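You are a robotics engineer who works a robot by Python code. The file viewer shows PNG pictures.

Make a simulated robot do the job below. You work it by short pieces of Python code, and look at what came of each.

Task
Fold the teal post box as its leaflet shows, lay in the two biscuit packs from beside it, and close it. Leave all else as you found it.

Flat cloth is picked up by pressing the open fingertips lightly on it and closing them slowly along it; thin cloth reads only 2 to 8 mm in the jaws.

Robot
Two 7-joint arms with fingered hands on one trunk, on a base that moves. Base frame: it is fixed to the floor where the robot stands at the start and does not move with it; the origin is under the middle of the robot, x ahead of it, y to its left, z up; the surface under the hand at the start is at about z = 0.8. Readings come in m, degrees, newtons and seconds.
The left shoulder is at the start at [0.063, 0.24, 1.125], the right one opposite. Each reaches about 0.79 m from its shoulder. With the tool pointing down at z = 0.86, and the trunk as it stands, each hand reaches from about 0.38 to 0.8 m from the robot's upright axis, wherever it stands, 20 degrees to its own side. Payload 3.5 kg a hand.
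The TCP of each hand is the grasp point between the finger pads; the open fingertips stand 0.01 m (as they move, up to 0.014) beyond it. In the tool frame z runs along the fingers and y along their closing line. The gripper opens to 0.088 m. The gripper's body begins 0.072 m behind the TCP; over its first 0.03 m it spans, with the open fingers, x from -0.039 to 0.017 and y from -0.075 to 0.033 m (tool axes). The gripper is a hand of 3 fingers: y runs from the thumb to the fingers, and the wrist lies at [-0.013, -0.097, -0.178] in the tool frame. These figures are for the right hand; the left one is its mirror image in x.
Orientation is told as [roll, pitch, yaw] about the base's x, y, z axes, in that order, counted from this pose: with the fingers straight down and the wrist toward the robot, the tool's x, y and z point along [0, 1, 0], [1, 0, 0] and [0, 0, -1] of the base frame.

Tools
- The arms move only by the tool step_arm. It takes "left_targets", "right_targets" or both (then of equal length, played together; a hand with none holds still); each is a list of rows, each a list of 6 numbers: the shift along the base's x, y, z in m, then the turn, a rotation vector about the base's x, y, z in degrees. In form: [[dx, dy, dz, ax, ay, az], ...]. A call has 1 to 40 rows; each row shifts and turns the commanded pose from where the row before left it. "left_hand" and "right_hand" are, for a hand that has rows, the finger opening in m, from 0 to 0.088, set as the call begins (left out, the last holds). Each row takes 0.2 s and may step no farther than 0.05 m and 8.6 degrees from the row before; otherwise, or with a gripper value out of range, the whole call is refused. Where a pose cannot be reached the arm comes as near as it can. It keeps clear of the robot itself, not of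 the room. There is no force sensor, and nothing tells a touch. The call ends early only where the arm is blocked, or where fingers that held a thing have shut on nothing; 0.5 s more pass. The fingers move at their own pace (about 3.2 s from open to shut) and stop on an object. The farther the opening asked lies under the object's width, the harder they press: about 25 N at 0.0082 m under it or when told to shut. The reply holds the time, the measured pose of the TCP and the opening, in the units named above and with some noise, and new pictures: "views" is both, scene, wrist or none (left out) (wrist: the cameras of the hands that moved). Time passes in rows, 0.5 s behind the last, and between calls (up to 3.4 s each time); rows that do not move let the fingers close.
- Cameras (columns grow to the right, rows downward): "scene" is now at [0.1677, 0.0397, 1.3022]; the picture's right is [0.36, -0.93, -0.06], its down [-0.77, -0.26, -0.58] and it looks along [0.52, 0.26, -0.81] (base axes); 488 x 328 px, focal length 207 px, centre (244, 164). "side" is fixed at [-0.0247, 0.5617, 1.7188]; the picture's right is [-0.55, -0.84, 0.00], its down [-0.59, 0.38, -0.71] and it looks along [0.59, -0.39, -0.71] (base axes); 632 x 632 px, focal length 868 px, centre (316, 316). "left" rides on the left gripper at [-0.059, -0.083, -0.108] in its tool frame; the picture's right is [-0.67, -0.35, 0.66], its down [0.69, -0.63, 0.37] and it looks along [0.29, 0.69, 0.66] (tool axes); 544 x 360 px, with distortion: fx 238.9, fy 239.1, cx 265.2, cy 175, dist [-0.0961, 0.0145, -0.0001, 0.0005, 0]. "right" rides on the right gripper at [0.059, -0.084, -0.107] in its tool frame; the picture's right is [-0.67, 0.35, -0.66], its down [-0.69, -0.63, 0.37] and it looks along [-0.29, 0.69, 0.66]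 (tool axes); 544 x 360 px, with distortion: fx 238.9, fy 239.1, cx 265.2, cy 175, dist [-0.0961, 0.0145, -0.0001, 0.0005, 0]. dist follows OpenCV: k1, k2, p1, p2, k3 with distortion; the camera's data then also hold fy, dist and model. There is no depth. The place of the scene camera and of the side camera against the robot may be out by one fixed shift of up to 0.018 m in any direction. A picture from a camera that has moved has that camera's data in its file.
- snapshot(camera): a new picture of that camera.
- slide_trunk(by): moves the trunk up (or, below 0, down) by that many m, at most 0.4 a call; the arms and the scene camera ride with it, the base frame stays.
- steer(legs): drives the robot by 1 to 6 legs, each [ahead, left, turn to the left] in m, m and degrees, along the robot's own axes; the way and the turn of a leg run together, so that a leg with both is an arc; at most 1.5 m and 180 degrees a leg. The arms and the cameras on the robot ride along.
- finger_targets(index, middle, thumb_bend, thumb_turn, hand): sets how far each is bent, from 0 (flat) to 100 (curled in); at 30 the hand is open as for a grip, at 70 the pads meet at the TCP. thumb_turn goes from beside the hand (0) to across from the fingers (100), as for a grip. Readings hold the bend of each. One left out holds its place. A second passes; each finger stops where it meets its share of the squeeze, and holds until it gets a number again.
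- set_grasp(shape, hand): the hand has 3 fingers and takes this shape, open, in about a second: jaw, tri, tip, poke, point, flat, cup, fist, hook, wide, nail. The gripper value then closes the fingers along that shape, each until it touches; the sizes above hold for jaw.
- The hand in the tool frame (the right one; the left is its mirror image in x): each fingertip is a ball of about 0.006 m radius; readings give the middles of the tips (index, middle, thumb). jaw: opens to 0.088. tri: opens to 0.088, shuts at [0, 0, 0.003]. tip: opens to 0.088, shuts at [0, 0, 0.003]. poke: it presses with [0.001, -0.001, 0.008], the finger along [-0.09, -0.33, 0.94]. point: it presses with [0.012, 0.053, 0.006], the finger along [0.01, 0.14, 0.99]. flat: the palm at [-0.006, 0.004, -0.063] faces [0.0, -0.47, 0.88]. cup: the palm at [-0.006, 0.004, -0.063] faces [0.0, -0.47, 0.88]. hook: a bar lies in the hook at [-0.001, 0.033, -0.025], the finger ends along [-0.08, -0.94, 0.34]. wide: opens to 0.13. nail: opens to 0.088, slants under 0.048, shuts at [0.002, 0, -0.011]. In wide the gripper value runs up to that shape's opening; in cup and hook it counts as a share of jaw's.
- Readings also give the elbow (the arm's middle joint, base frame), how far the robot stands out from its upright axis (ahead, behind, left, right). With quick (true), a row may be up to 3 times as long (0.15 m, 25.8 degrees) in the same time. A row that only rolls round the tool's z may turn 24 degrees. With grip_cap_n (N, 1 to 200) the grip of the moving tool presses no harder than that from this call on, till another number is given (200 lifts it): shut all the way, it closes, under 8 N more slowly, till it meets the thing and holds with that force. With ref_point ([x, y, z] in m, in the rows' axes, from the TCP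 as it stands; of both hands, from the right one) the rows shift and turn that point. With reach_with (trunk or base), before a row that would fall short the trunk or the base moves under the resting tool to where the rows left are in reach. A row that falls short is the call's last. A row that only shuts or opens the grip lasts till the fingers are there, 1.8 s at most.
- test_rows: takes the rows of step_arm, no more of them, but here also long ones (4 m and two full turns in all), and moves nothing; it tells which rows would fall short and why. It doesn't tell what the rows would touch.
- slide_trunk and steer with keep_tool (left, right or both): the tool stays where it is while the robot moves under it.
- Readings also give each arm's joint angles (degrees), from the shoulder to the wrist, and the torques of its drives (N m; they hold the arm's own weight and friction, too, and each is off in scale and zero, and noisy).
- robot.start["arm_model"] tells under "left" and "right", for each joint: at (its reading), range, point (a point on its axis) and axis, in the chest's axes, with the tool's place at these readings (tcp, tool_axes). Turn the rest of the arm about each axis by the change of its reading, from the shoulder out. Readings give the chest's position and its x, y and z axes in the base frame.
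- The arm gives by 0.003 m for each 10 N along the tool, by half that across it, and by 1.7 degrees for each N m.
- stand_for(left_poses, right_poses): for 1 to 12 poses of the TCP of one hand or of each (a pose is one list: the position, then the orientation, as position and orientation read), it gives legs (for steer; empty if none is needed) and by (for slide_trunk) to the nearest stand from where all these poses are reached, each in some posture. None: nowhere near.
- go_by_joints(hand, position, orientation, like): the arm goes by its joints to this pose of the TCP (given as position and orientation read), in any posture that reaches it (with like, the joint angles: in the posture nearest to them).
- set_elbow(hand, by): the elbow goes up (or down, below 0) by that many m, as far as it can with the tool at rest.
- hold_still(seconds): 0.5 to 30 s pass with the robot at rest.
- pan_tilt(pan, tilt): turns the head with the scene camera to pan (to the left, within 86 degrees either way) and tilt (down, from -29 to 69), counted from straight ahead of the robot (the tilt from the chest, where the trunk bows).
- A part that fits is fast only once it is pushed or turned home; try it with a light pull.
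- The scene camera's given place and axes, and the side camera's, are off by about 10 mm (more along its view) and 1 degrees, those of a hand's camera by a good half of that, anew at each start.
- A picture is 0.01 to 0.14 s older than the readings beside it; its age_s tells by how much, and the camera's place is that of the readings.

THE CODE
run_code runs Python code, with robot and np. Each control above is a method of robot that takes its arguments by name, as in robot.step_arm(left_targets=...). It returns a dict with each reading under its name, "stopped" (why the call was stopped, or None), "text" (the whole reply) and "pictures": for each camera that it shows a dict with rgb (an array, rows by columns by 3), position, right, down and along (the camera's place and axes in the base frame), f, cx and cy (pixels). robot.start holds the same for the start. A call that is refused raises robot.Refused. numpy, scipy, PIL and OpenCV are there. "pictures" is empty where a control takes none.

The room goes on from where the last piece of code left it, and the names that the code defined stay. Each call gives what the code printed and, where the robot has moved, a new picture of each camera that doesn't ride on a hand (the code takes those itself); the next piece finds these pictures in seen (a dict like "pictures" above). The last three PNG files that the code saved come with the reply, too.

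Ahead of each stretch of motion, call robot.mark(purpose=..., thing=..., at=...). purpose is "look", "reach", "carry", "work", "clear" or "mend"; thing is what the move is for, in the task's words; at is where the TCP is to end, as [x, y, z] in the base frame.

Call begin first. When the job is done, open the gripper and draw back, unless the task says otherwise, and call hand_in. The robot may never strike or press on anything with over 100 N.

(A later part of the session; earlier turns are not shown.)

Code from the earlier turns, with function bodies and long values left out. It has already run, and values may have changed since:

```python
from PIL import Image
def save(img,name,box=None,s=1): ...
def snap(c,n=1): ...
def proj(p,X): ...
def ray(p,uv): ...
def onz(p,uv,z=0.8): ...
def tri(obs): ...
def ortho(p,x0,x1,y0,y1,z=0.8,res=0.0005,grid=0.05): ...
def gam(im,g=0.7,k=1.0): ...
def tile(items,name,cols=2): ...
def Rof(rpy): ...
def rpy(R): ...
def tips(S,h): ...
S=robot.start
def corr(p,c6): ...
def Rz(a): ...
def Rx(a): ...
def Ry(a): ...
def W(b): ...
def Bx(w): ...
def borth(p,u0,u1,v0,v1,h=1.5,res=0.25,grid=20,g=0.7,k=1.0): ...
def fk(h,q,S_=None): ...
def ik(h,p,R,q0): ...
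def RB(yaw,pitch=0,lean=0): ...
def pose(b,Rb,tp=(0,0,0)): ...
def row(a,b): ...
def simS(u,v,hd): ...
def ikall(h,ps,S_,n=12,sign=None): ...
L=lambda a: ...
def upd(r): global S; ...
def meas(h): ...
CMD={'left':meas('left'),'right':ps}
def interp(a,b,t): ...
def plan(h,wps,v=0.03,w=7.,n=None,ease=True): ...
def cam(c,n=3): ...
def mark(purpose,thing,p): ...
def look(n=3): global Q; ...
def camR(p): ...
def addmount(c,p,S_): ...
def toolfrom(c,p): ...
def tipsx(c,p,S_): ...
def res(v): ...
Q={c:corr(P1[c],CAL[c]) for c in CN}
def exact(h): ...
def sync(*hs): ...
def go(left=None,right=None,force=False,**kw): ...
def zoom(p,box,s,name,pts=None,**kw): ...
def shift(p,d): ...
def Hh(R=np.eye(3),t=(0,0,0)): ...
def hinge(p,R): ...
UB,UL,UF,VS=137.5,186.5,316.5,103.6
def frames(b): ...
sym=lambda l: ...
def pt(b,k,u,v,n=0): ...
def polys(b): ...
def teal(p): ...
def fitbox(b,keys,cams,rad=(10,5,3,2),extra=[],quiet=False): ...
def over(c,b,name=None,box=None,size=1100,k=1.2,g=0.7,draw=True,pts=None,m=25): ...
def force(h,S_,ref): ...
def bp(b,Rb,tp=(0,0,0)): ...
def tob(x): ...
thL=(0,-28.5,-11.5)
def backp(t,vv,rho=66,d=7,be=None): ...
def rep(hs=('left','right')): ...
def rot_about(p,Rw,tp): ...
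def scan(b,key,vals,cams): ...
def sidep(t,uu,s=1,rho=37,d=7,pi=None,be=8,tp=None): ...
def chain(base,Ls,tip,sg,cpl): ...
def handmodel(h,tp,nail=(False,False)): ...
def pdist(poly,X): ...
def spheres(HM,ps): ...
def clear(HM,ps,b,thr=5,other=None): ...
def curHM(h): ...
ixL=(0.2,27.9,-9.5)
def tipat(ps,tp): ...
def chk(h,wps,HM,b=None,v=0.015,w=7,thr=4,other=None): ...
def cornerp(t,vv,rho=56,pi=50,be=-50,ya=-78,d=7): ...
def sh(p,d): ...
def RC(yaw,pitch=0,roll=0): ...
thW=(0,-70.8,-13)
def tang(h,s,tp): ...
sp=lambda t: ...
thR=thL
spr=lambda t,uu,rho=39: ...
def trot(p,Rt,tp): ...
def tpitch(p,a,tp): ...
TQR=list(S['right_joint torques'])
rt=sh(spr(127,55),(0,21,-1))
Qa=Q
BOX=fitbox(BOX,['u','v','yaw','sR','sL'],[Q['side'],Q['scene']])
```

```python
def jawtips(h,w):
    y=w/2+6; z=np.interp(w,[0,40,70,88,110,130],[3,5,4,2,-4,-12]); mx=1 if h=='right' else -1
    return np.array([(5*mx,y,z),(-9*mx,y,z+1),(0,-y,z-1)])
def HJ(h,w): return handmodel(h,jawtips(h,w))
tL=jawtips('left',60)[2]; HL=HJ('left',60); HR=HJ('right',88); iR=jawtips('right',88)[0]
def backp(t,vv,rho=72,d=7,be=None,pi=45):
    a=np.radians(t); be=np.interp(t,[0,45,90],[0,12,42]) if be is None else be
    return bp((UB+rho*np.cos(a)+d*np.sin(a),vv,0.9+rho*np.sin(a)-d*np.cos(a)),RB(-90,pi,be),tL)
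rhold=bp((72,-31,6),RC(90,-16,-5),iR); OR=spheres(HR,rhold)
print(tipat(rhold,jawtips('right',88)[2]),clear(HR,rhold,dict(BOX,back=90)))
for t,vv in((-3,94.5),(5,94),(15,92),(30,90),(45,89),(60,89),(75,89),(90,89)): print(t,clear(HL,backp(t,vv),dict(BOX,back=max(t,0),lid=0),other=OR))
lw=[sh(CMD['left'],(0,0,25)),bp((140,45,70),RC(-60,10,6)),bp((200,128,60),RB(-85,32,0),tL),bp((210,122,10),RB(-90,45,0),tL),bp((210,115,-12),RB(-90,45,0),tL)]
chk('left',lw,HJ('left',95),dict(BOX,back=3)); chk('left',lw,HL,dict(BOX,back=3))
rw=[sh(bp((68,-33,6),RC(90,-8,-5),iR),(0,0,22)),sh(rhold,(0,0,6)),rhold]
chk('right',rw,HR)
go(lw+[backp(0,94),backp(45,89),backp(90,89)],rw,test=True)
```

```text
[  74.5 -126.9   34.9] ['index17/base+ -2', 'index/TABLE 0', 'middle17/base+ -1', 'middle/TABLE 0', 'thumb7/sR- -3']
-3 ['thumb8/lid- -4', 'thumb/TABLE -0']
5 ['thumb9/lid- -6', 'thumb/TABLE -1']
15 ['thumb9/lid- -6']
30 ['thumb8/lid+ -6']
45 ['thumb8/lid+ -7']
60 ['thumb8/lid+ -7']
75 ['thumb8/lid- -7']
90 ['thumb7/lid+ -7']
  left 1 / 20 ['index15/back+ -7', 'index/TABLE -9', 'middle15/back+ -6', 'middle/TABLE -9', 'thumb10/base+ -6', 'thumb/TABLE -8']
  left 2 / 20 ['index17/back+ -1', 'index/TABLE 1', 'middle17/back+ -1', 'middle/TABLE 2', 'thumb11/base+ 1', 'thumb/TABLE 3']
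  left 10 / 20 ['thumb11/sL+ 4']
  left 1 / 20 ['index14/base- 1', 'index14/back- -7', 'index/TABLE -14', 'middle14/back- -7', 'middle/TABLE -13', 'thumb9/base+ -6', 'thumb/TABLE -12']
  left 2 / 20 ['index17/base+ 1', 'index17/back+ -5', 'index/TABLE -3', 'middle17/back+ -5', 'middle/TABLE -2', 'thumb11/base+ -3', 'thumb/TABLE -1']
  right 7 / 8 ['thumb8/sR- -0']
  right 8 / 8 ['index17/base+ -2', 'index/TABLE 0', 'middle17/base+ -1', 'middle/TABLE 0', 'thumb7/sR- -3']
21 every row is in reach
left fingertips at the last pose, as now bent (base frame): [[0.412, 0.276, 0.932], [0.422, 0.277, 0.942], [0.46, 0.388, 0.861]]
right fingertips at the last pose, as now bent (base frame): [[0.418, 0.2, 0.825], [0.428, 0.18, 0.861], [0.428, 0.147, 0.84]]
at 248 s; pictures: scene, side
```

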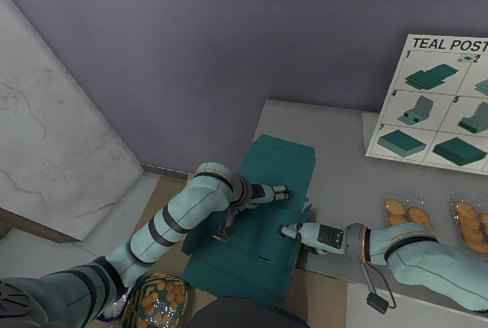

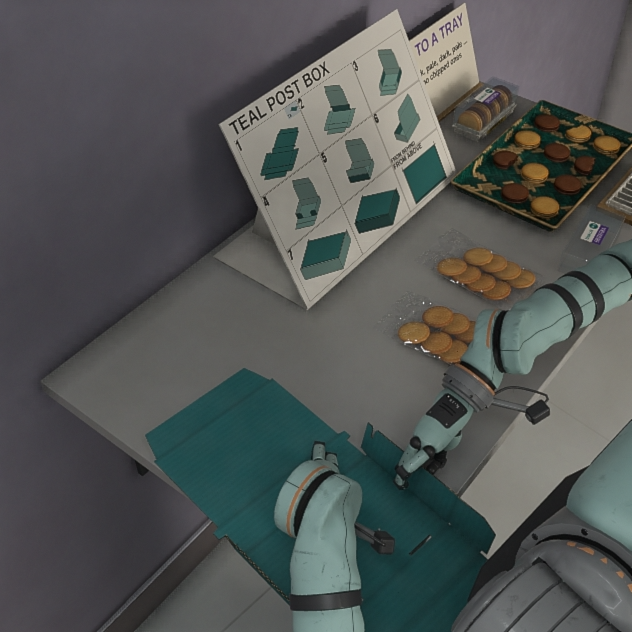

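```python
HL=handmodel('left',[ixL,(8,-3,-39),thL],(1,1))
def backp(t,vv,rho=70,d=7,be=None):
    a=np.radians(t); be=np.interp(t,[0,45,90,120],[8,25,52,76]) if be is None else be
    return bp((UB+rho*np.cos(a)+d*np.sin(a),vv,0.9+rho*np.sin(a)-d*np.cos(a)),RB(-90,35,be),thL)
rhold=bp((72,-36,6),RC(90,-16,-5),iR); OR=spheres(HR,rhold)
for t,vv in((-3,95),(5,94),(15,92),(30,90),(45,89),(60,89),(75,89),(90,89)): print(t,clear(HL,backp(t,vv),dict(BOX,back=max(t,0),lid=0),other=OR))
mark('reach','teal post box, back wall',backp(-3,95))
r=go([sh(tpitch(CMD['left'],5,thW),(0,0,20)),bp((150,30,68),RC(-58,10,6)),bp((195,85,72),RC(-78,24,6))],v=0.018,w=6,quiet=True)
r=upd(robot.set_grasp(shape='nail',hand='left')); r=upd(robot.set_grasp(shape='wide',hand='right')); rep(); TQR=list(S['right_joint torques'])
r=go([bp((208,125,30),RB(-90,33,8),thL),bp((208,120,-9),RB(-90,35,8),thL)],[sh(rhold,(-4,0,22)),sh(rhold,(0,0,7))],lh=0.044,rh=0.088,v=0.008,w=3.5)
look(1); BOX=fitbox(BOX,['u','v','yaw','back','sR','sL'],[Q['side'],Q['scene'],Q['left']]); over('right',BOX,'b.png',size=900); over('left',BOX,'a.png',size=900)
```

```text
-3 ['thumb11/lid- 4', 'thumb/TABLE 1']
5 ['thumb11/lid- 0', 'thumb/TABLE -0']
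15 ['thumb11/lid- 0']
30 ['thumb11/lid- 0']
45 ['thumb11/lid- 0']
60 ['thumb11/lid- 0']
75 ['thumb11/lid- 0']
90 ['middle11/lid+ 4', 'thumb11/lid- 0']
["left joints allow a turn about the tool's z of: [210.0, -140.0]"]
left err [-0.3  1.4 -0.1] [-0.2  0.1  0. ] w 0.0818 [30.0, 93.0, 36.0, 98.0] 
   tips(box) [[201.7, 41.6, 89.9], [194.1, 105.1, 107.4], [188.0, 130.3, 50.6]] in tool [[-0.6, 48.7, 2.0], [7.0, -2.5, -39.4], [0.4, -49.2, 1.5]] 
   q [23.1, 36.8, 2.1, 102.7, 120.8, -96.0, -33.3] tq [8.4, 7.56, 3.5, 2.65, 0.49, 0.17, 0.12]
right err [-0.4  0.5 -0. ] [-0.2 -0.3  0.1] w 0.1264 [14.0, 19.0, 0.0, 100.0] 
   tips(box) [[49.0, -39.0, 73.6], [64.0, -41.1, 68.4], [55.7, -165.2, 14.8]] in tool [[5.5, 70.2, -11.7], [-9.4, 66.0, -7.8], [0.0, -69.1, -11.2]] 
   q [47.6, 47.6, -65.2, 124.0, 76.1, -34.2, -8.0] tq [7.94, 3.35, 4.19, 2.92, 0.13, 0.41, 0.01]
["left joints allow a turn about the tool's z of: [170.0, -180.0]", "right joints allow a turn about the tool's z of: [80.0, -120.0]"]
rows 17 t 258.8
left err [-0.4  1.6 -1.2] [-0.  -0.   0.2] w 0.0438 [58.0, 93.0, 38.0, 100.0] 
   tips(box) [[203.5, 75.7, 20.9], [209.2, 116.3, 28.1], [207.2, 122.1, -11.3]] in tool [[0.2, 27.1, -10.9], [7.0, -2.5, -39.4], [-0.5, -29.5, -11.0]] 
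   q [28.1, 30.9, 0.3, 74.7, 137.4, -109.6, -58.6] tq [9.57, 7.75, 2.75, 3.16, 0.54, 0.14, 0.15]
right err [0.  0.7 1.1] [-0.1  0.   0.4] w 0.0824 [30.0, 30.0, 35.0, 97.0] 
   tips(box) [[72.2, -35.3, 13.3], [85.7, -35.8, 13.2], [75.7, -132.1, 43.1]] in tool [[4.6, 50.3, 2.7], [-8.9, 50.1, 4.1], [-0.9, -50.9, 1.3]] 
   q [77.9, 29.4, -78.1, 115.2, 84.3, -81.6, 36.6] tq [10.01, 2.28, 5.04, 1.05, -0.13, 0.02, -0.03]
{'u': -154.1, 'v': 116.8, 'yaw': -1.5, 'back': 2.4, 'sR': 77.4, 'sL': 78.0} n 455 med 0.4
at 259 s; pictures: scene, side, b.png, a.png
```

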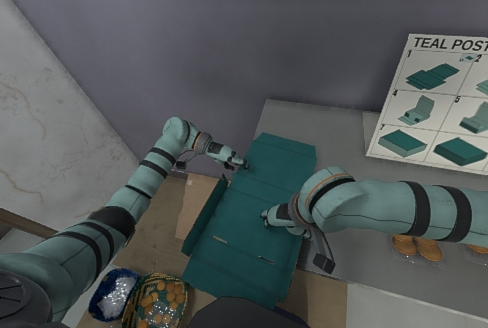

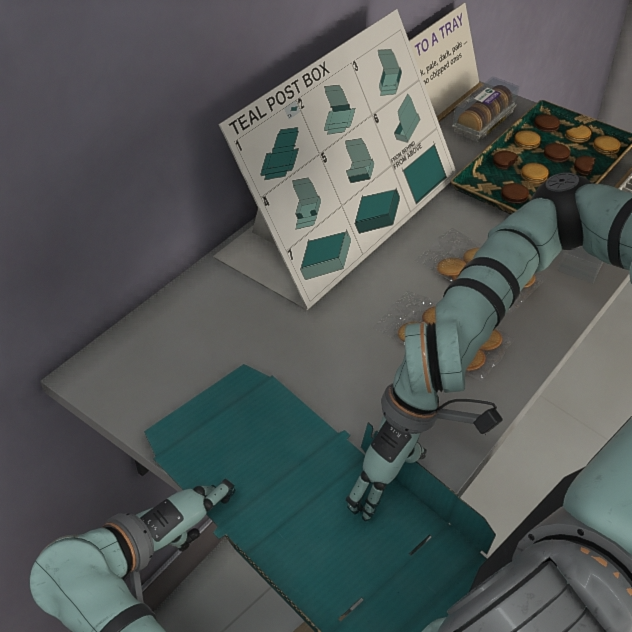

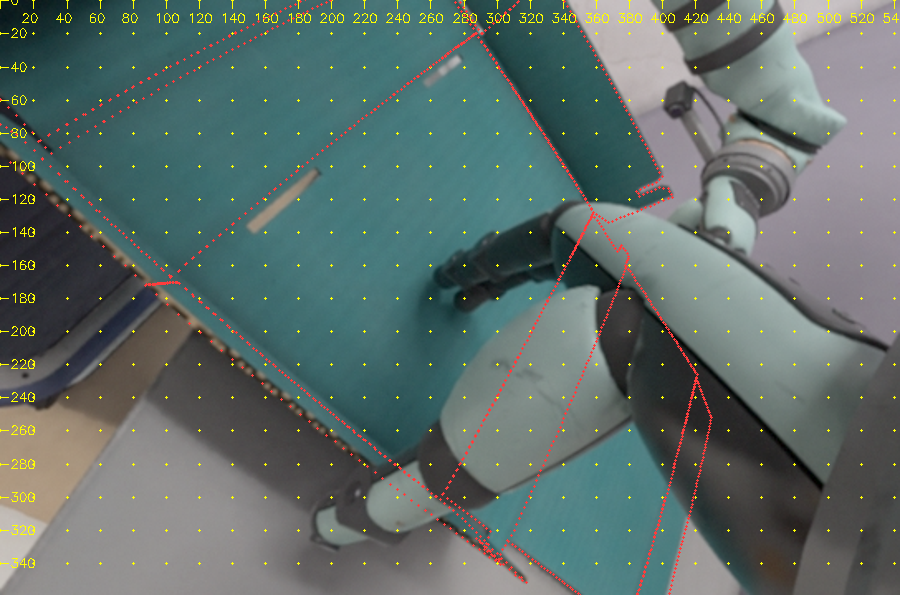

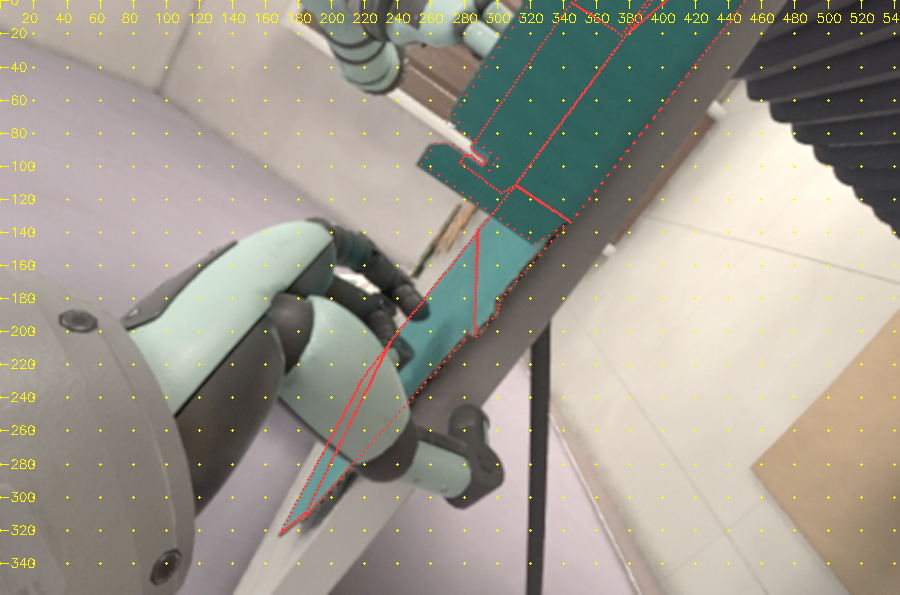

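```python
TQR=list(S['right_joint torques']); rhold=bp((72,-36,5.2),RC(90,-16,-5),iR)
mark('work','teal post box, back wall',backp(90,88))
r=go([bp((207,94.5,-8),RB(-90,35,8),thL)],[rhold],v=0.005,quiet=True); print(force('right',S,TQR))
r=go([backp(t,vv) for t,vv in((2,94.5),(14,93.5),(28,89),(45,88),(58,88),(70,88))],v=0.007,w=4); rep(['right']); print(force('right',S,TQR))
look(1); BOX.update(back=70,lid=2); BOX=fitbox(BOX,['u','v','yaw','back','lid','sR','sL'],[Q['side'],Q['scene'],Q['left'],Q['right']]); over('right',BOX,'b.png',size=900); over('left',BOX,'a.png',size=900)
```

```text
["left joints allow a turn about the tool's z of: [170.0, -160.0]", "right joints allow a turn about the tool's z of: [80.0, -120.0]"]
[ 0.5992 -0.7659  5.1544]
["left joints allow a turn about the tool's z of: [150.0, -90.0]"]
rows 16 t 264.7
left err [-0.8  1.4 -0.8] [-0.2 -0.   0.3] w 0.0438 [58.0, 93.0, 38.0, 100.0] 
   tips(box) [[147.2, 43.4, 87.7], [148.2, 84.1, 96.8], [166.8, 90.1, 63.4]] in tool [[0.2, 27.1, -10.9], [7.0, -2.5, -39.4], [-0.2, -29.0, -12.1]] 
   q [13.5, 21.8, 11.5, 107.9, 128.5, -104.1, -72.5] tq [7.19, 4.92, 1.89, 3.04, 0.78, 0.21, 0.11]
right err [-0.3  0.8  3. ] [ 0.6 -0.2  0.2] w 0.0825 [30.0, 30.0, 35.0, 97.0] 
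   tips(box) [[72.0, -35.0, 7.9], [86.7, -35.6, 9.1], [75.3, -132.2, 36.6]] in tool [[4.6, 50.3, 2.7], [-10.1, 49.7, 3.0], [-0.9, -50.9, 1.3]] 
   q [75.7, 29.4, -77.4, 115.1, 82.5, -81.5, 35.6] tq [8.59, 1.82, 3.07, 0.49, 0.06, -0.08, -0.04]
[ 0.3671 -1.2099  6.0281]
{'u': -154.4, 'v': 117.8, 'yaw': -1.4, 'back': 69.6, 'lid': 1.6, 'sR': 77.4, 'sL': 78.0} n 418 med 0.45
at 265 s; pictures: scene, side, b.png, a.png
```

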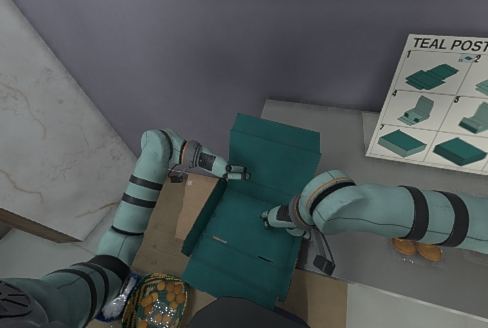

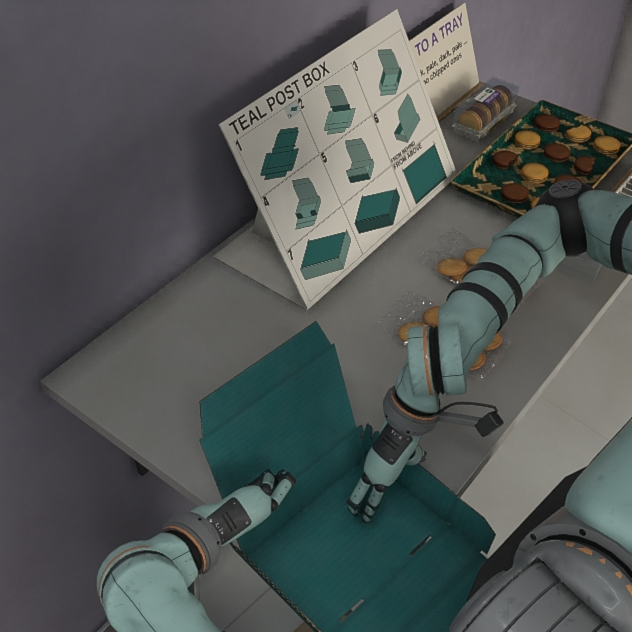

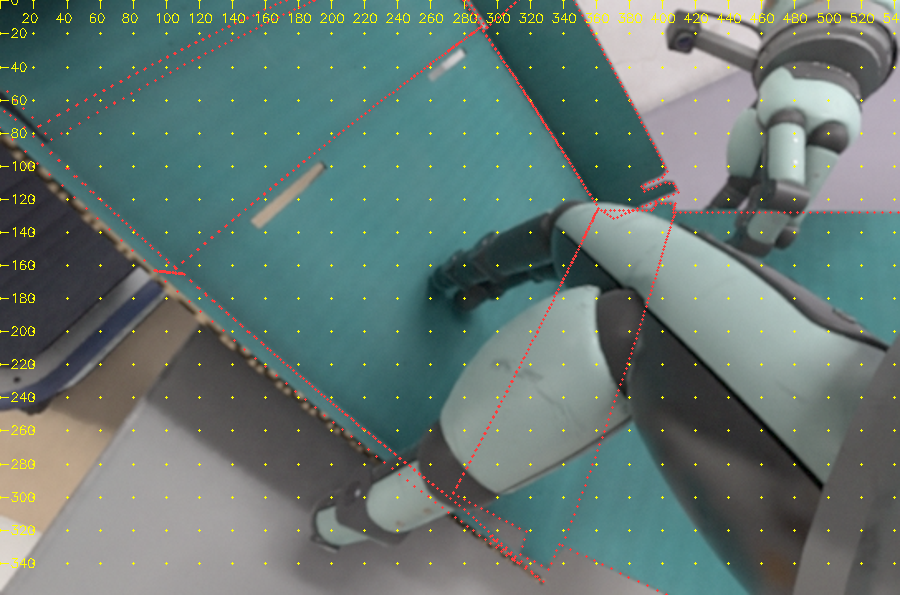

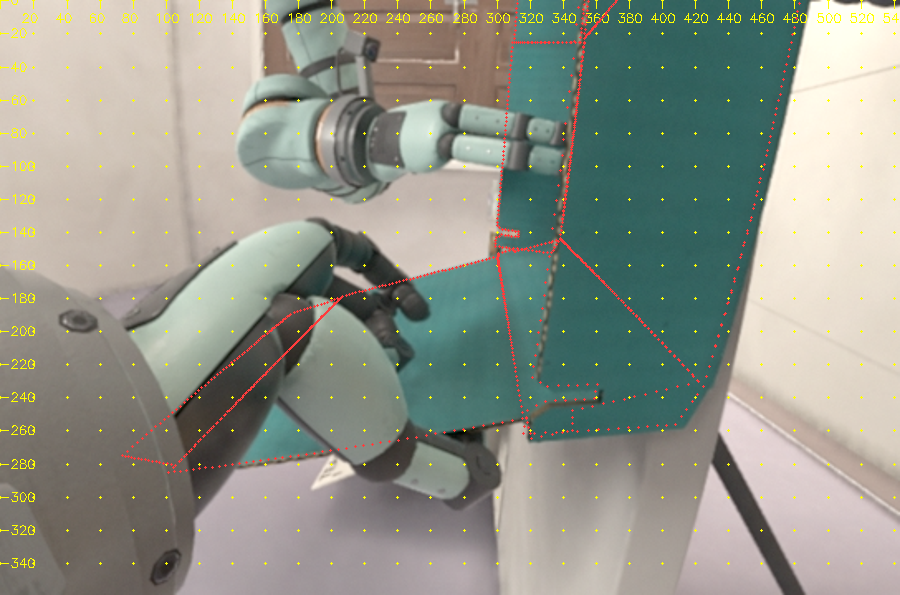

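```python
r=go([backp(81,88)],v=0.003,w=2,quiet=True)
look(1); BOX.update(back=80,lid=2); BOX=fitbox(BOX,['u','v','yaw','back','lid','sR','sL'],[Q['side'],Q['scene'],Q['left'],Q['right']])
def corners(name='a.png',draw=False):
    ims=[]
    for c,h in(('side',30),('scene',18)):
        for s in(1,-1):
            q=proj(Q[c],W(pt(BOX,'base',135,s*104,38))).astype(int); ims.append(over(c,BOX,box=(q[0]-h,q[1]-h,q[0]+h,q[1]+h),size=540,draw=draw))
    ims=[i[:539,:539] for i in ims]
    Image.fromarray(np.vstack([np.hstack(ims[:2]),np.hstack(ims[2:])])).save(name)
corners(); over('left',BOX,'b.png',box=(240,180,400,320),size=800,draw=False)
```

```text
["left joints allow a turn about the tool's z of: [180.0, -80.0]"]
{'u': -155.1, 'v': 118.1, 'yaw': -0.9, 'back': 80.0, 'lid': 2.2, 'sR': 77.3, 'sL': 77.6} n 391 med 0.42
at 267 s; pictures: scene, side, a.png, b.png
```

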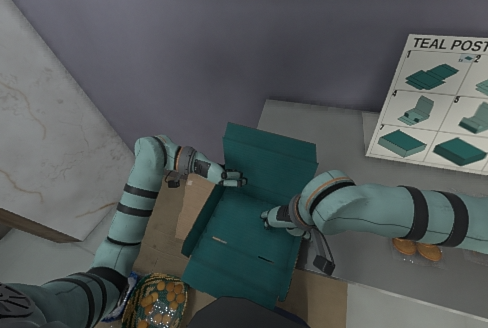

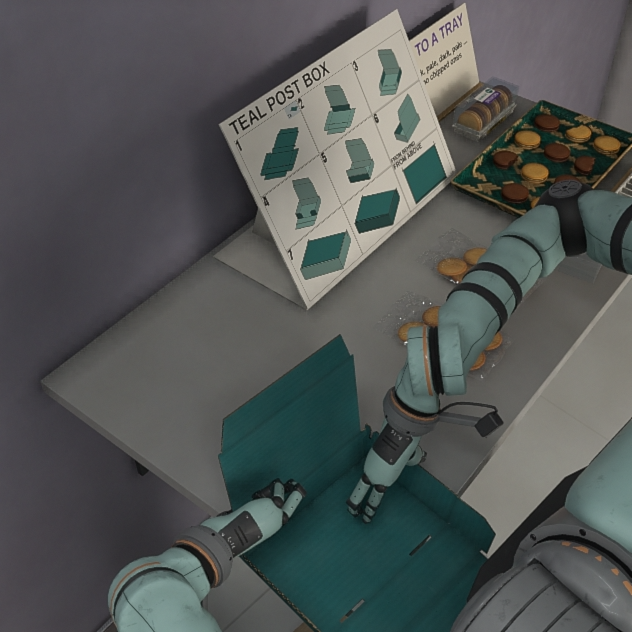

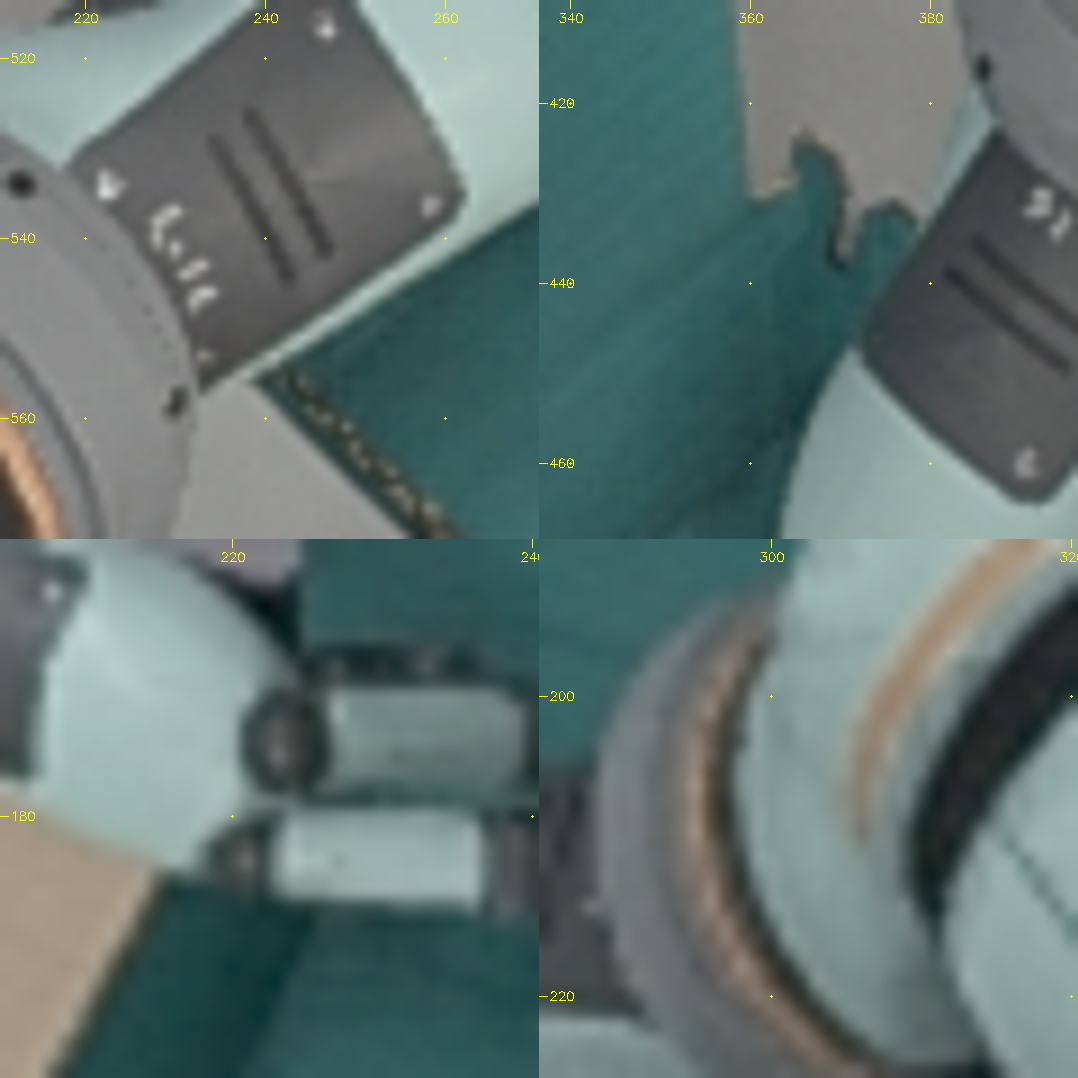

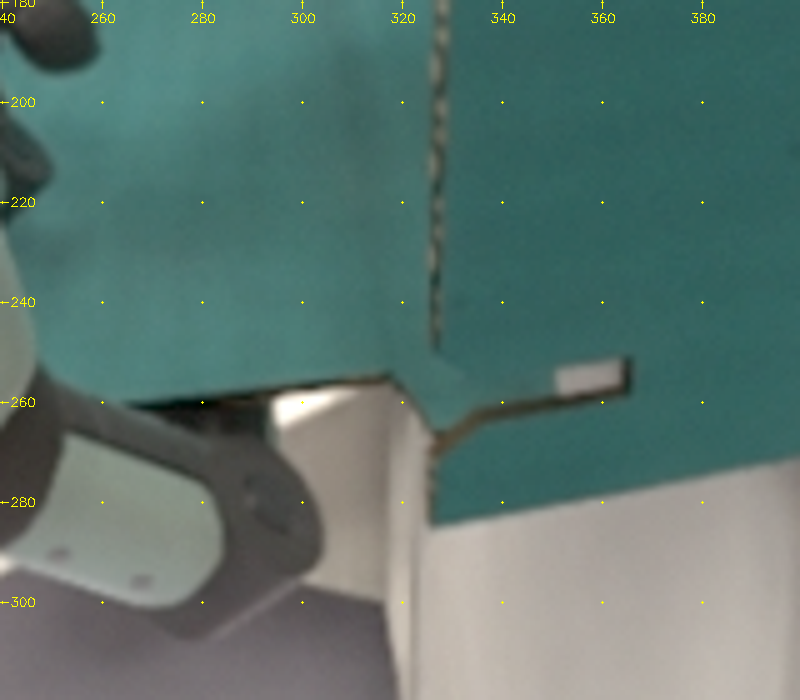

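```python
r=go([backp(90.5,88)],v=0.003,w=2,quiet=True)
look(1); BOX.update(back=89.5,lid=2); BOX=fitbox(BOX,['u','v','yaw','back','lid','sR','sL'],[Q['side'],Q['scene'],Q['left'],Q['right']])
corners(); over('left',BOX,'b.png',box=(240,180,400,320),size=800,draw=False); rep()
```

```text
["left joints allow a turn about the tool's z of: [150.0, -70.0]"]
{'u': -154.6, 'v': 117.7, 'yaw': -0.3, 'back': 91.4, 'lid': 0.9, 'sR': 78.1, 'sL': 76.4} n 407 med 0.47
left err [-0.7  0.2 -1.1] [-0.1  0.2 -0.3] w 0.0435 [58.0, 93.0, 38.0, 100.0] 
   tips(box) [[118.4, 41.5, 89.3], [118.1, 82.1, 98.5], [144.0, 87.7, 69.5]] in tool [[0.2, 27.1, -10.9], [7.0, -2.5, -39.4], [-0.1, -29.3, -11.6]] 
   q [6.8, 17.5, 15.3, 115.1, 128.9, -105.0, -83.8] tq [5.15, 5.36, 1.63, 3.03, 0.66, 0.14, 0.14]
right err [-0.2  1.2  2.2] [ 0.5 -0.1  0.3] w 0.083 [30.0, 30.0, 35.0, 97.0] 
   tips(box) [[71.8, -37.0, 7.0], [85.6, -35.4, 9.0], [73.2, -134.2, 35.9]] in tool [[4.6, 50.3, 2.7], [-9.3, 51.9, 1.5], [-0.9, -50.9, 1.3]] 
   q [75.7, 29.3, -77.5, 114.9, 82.6, -81.5, 35.5] tq [9.65, 2.06, 3.66, 0.36, 0.06, -0.4, -0.01]
at 268 s; pictures: scene, side, a.png, b.png
```

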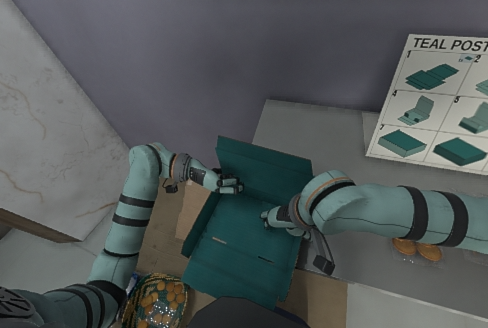

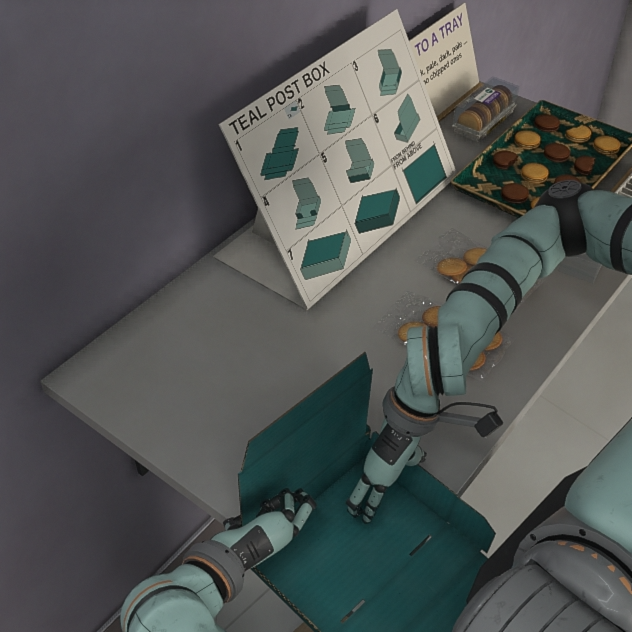

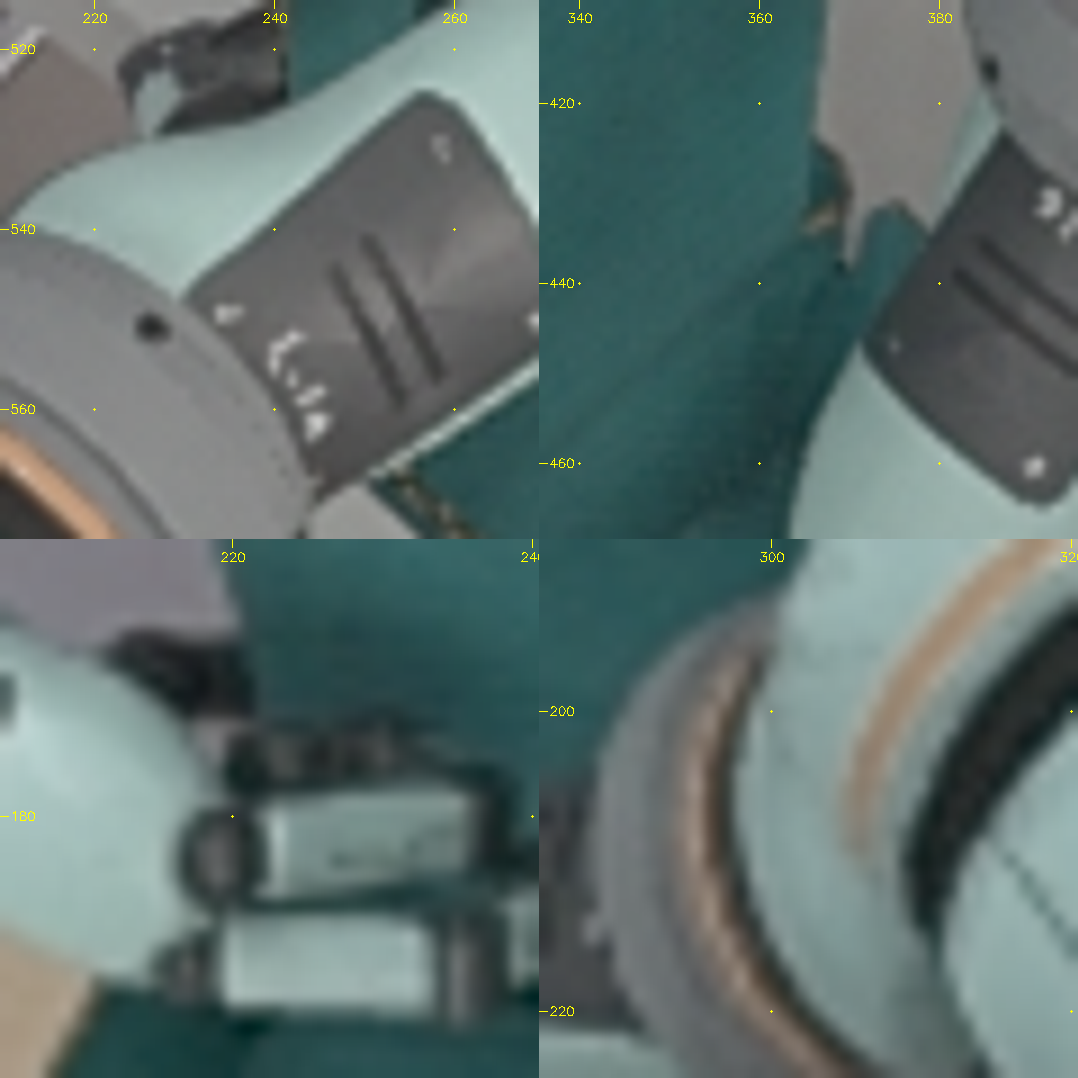

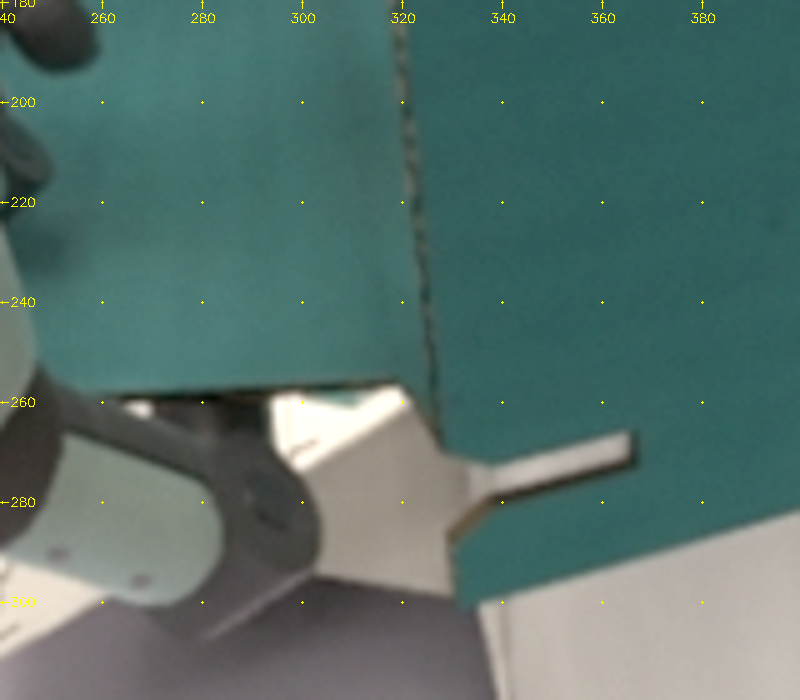

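```python
mark('work','teal post box, right side wall',CMD['right'])
r=upd(robot.finger_targets(thumb_bend=51,hand='right')); rep(['right'])
look(1); BOX.update(sR=89); BOX=fitbox(BOX,['u','v','yaw','back','lid','sR','sL'],[Q['side'],Q['scene'],Q['left'],Q['right']])
corners(); over('right',BOX,'b.png',size=1000)
```

```text
right err [-0.2  1.6  3. ] [ 0.7 -0.1  0.5] w 0.0577 [30.0, 28.0, 53.0, 97.0] 
   tips(box) [[71.6, -36.5, 8.0], [85.2, -33.3, 9.7], [69.7, -107.1, 27.9]] in tool [[4.6, 50.3, 2.7], [-9.0, 53.5, 1.3], [3.8, -23.0, 2.2]] 
   q [75.6, 29.4, -77.4, 115.0, 82.5, -81.3, 35.3] tq [9.42, 2.51, 2.73, -0.26, 0.04, -0.62, -0.05]
{'u': -154.7, 'v': 121.1, 'yaw': -0.5, 'back': 90.7, 'lid': 2.8, 'sR': 83.4, 'sL': 74.5} n 388 med 0.51
at 270 s; pictures: scene, side, a.png, b.png
```

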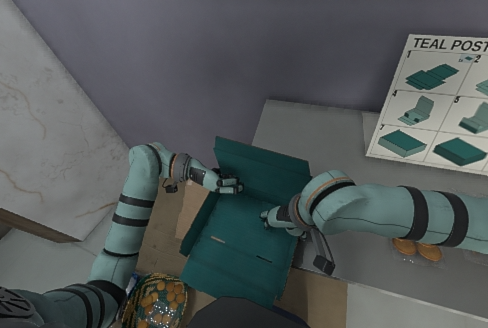

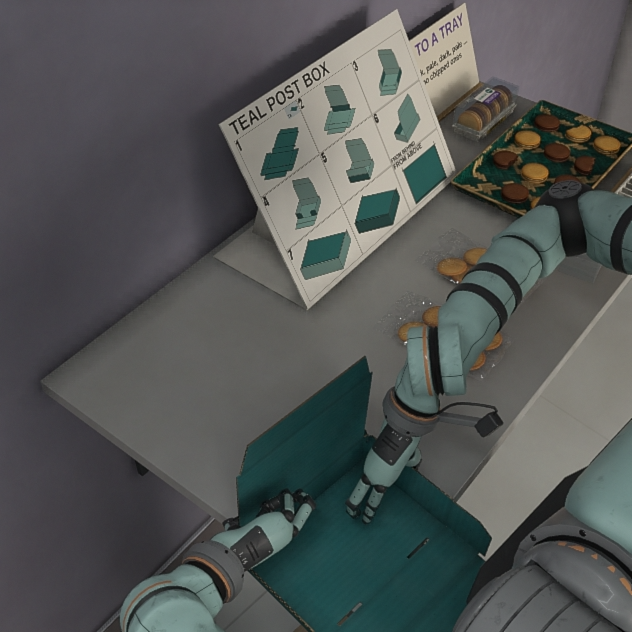

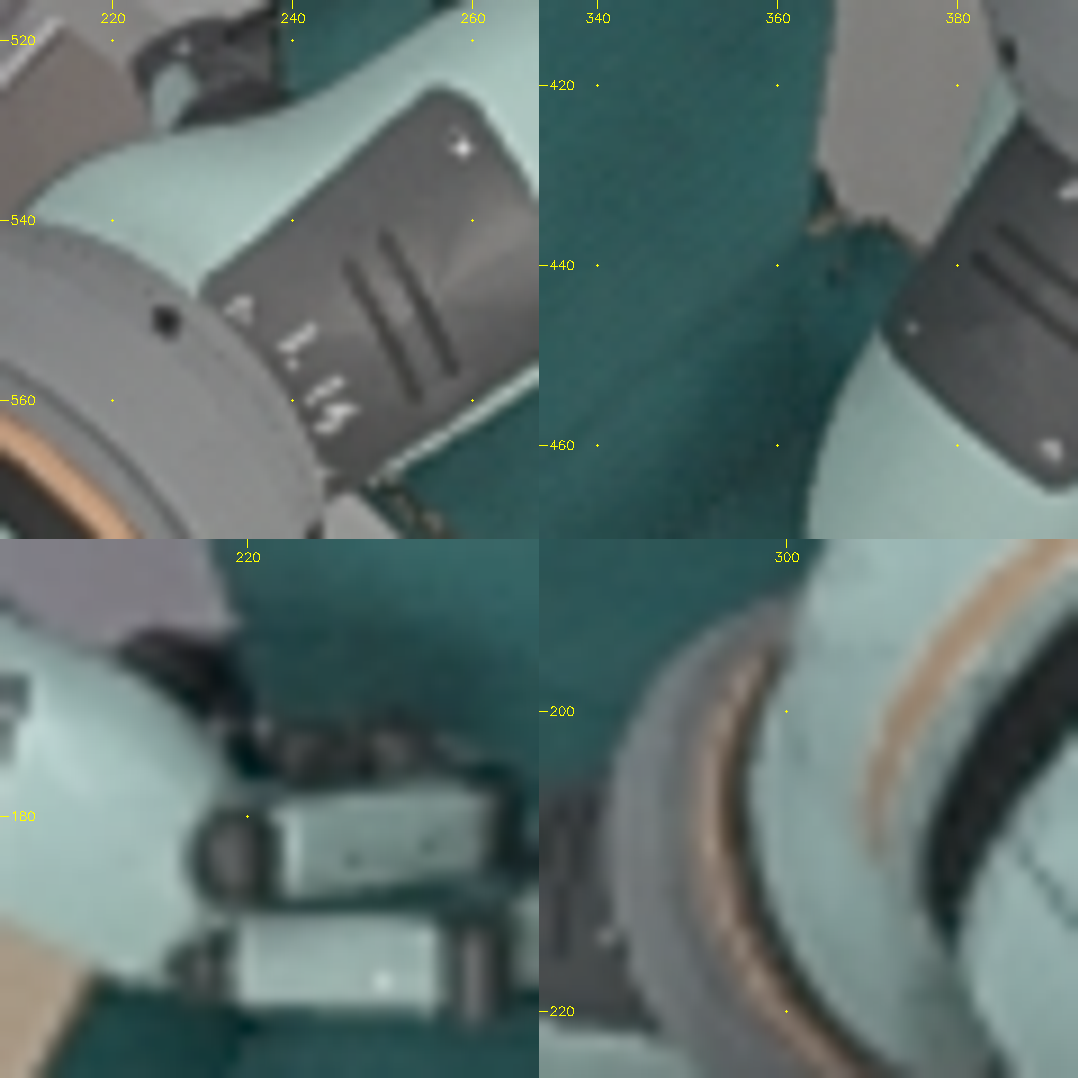

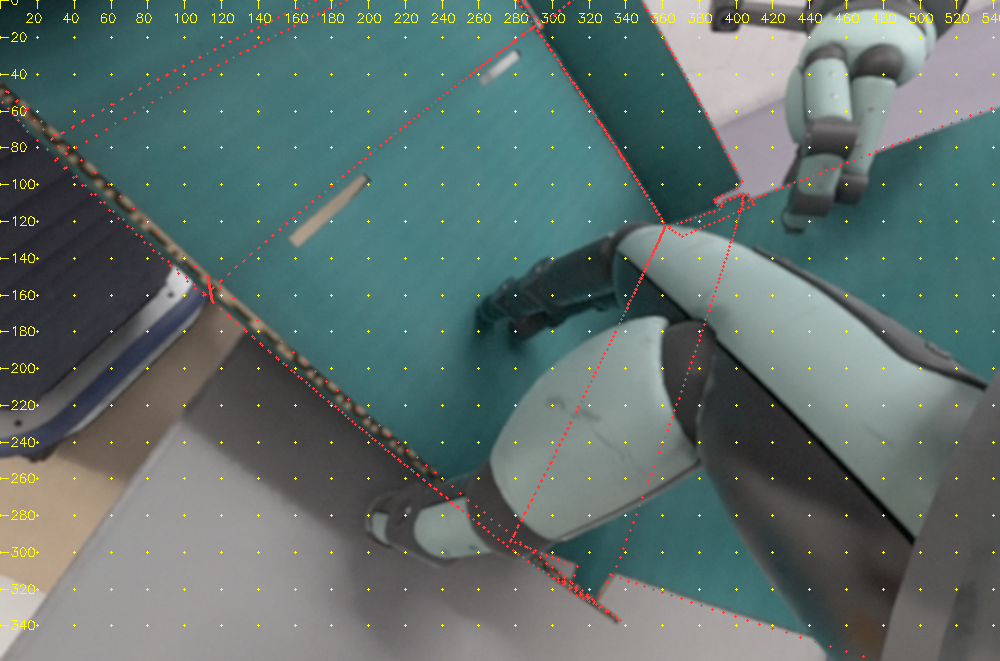

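```python
r=go([backp(88,89)],v=0.0015,w=2,quiet=True,pad=1); rep(['right'])
look(2); BOX.update(sR=86,back=88); BOX=fitbox(BOX,['u','v','yaw','back','lid','sR','sL'],[Q['side'],Q['scene'],Q['left'],Q['right']])
corners(); over('right',BOX,'b.png',box=(270,280,360,360),size=800,draw=False); over('left',BOX,'c.png',box=(240,120,400,320),size=800,draw=False)
```

```text
["left joints allow a turn about the tool's z of: [150.0, -80.0]"]
right err [-0.2  1.5  3.1] [ 0.7 -0.1  0.5] w 0.0631 [30.0, 28.0, 55.0, 98.0] 
   tips(box) [[71.8, -39.9, 8.1], [85.4, -36.6, 9.8], [70.5, -115.7, 29.2]] in tool [[4.6, 50.3, 2.7], [-9.0, 53.5, 1.3], [3.2, -28.4, 2.4]] 
   q [75.7, 29.3, -77.4, 115.0, 82.6, -81.3, 35.3] tq [9.16, 3.04, 3.26, 0.09, -0.07, -0.59, -0.04]
{'u': -153.9, 'v': 121.5, 'yaw': -0.5, 'back': 91.2, 'lid': 0.1, 'sR': 87.0, 'sL': 75.6} n 430 med 0.44
at 271 s; pictures: scene, side, a.png, b.png, c.png
```

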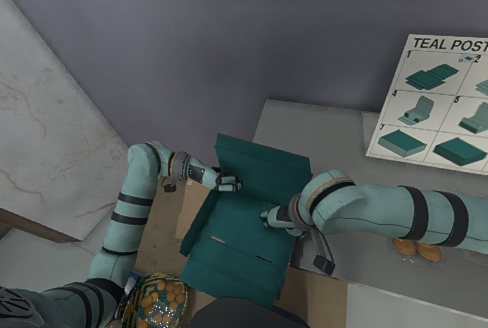

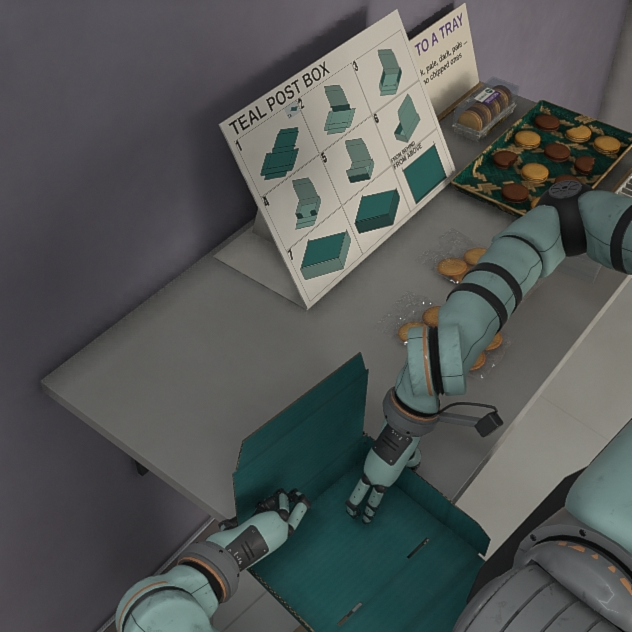

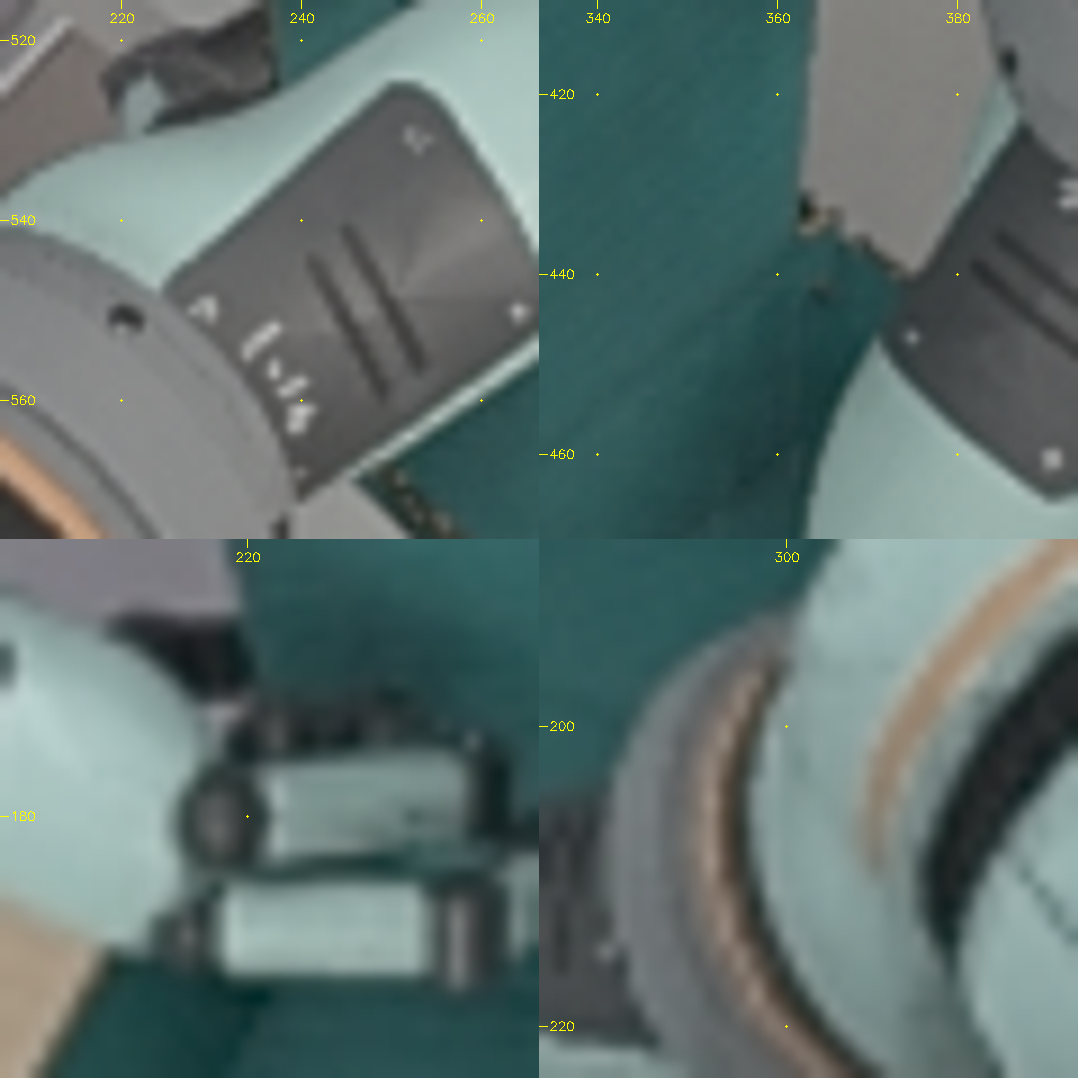

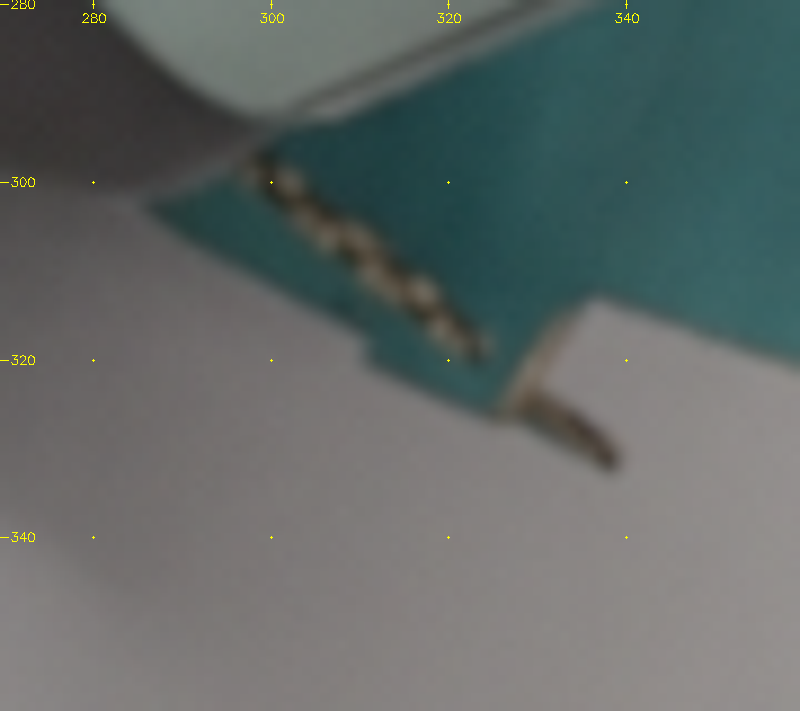

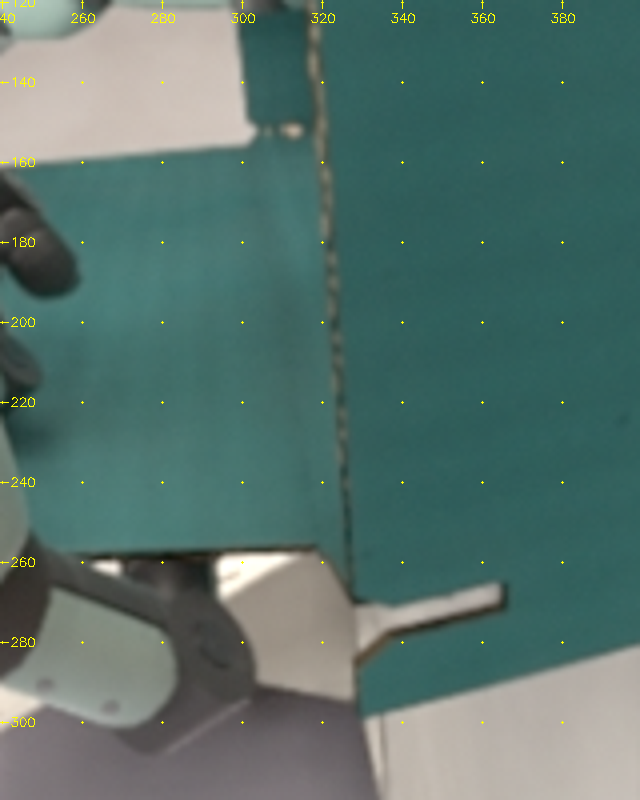

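```python
a=CMD['left']; sp=lambda t,uu=72:sidep(t,uu,be=8,rho=38)
lw=[sh(a,(4,3,0)),sh(a,(4,27,0)),bp((115,133,55),RB(-90,28,30),thL),sp(62),sp(72)]
chk('left',lw,HL,dict(BOX,back=87),other=spheres(curHM('right'),CMD['right']))
mark('work','teal post box, left side wall',sp(92))
r=go(lw,v=0.011,w=6,quiet=True)
look(1); BOX.update(back=88); BOX=fitbox(BOX,['u','v','yaw','back','lid','sR','sL'],[Q['side'],Q['scene'],Q['left'],Q['right']])
if 84<BOX['back']<92:
    r=go([sp(82),sp(94)],v=0.003)
    look(2); BOX.update(sL=91); BOX=fitbox(BOX,['u','v','yaw','back','lid','sR','sL'],[Q['side'],Q['scene'],Q['left'],Q['right']])
corners(); over('right',BOX,'b.png',size=900); over('left',BOX,'c.png',size=900)
```

```text
left 1 / 11 ['middle11/lid+ 3', 'thumb11/lid- 2']
  left 2 / 11 ['middle11/lid+ 3', 'thumb11/lid- 3']
  left 3 / 11 ['middle11/lid+ 3']
  left 11 / 11 ['thumb11/sL- 3']
["left joints allow a turn about the tool's z of: [190.0, -80.0]"]
{'u': -155.7, 'v': 121.9, 'yaw': -0.5, 'back': 89.8, 'lid': -0.7, 'sR': 91.2, 'sL': 77.0} n 550 med 0.4
["left joints allow a turn about the tool's z of: [190.0, -70.0]"]
rows 6 t 276.5
left err [-1.4  1.7 -0.8] [-0.2  0.1 -0.1] w 0.0434 [58.0, 93.0, 38.0, 100.0] 
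   tips(box) [[68.3, 57.1, 56.6], [72.8, 94.6, 74.1], [71.0, 109.9, 37.8]] in tool [[0.2, 27.1, -10.9], [7.0, -2.5, -39.4], [0.2, -29.0, -11.0]] 
   q [3.5, 38.4, 4.0, 121.5, 123.9, -100.4, -38.3] tq [5.27, 5.66, 2.61, 2.96, 0.78, 0.36, 0.11]
{'u': -158.2, 'v': 122.5, 'yaw': -0.8, 'back': 86.5, 'lid': 2.6, 'sR': 92.6, 'sL': 92.6} n 565 med 0.64
at 276 s; pictures: scene, side, a.png, b.png, c.png
```

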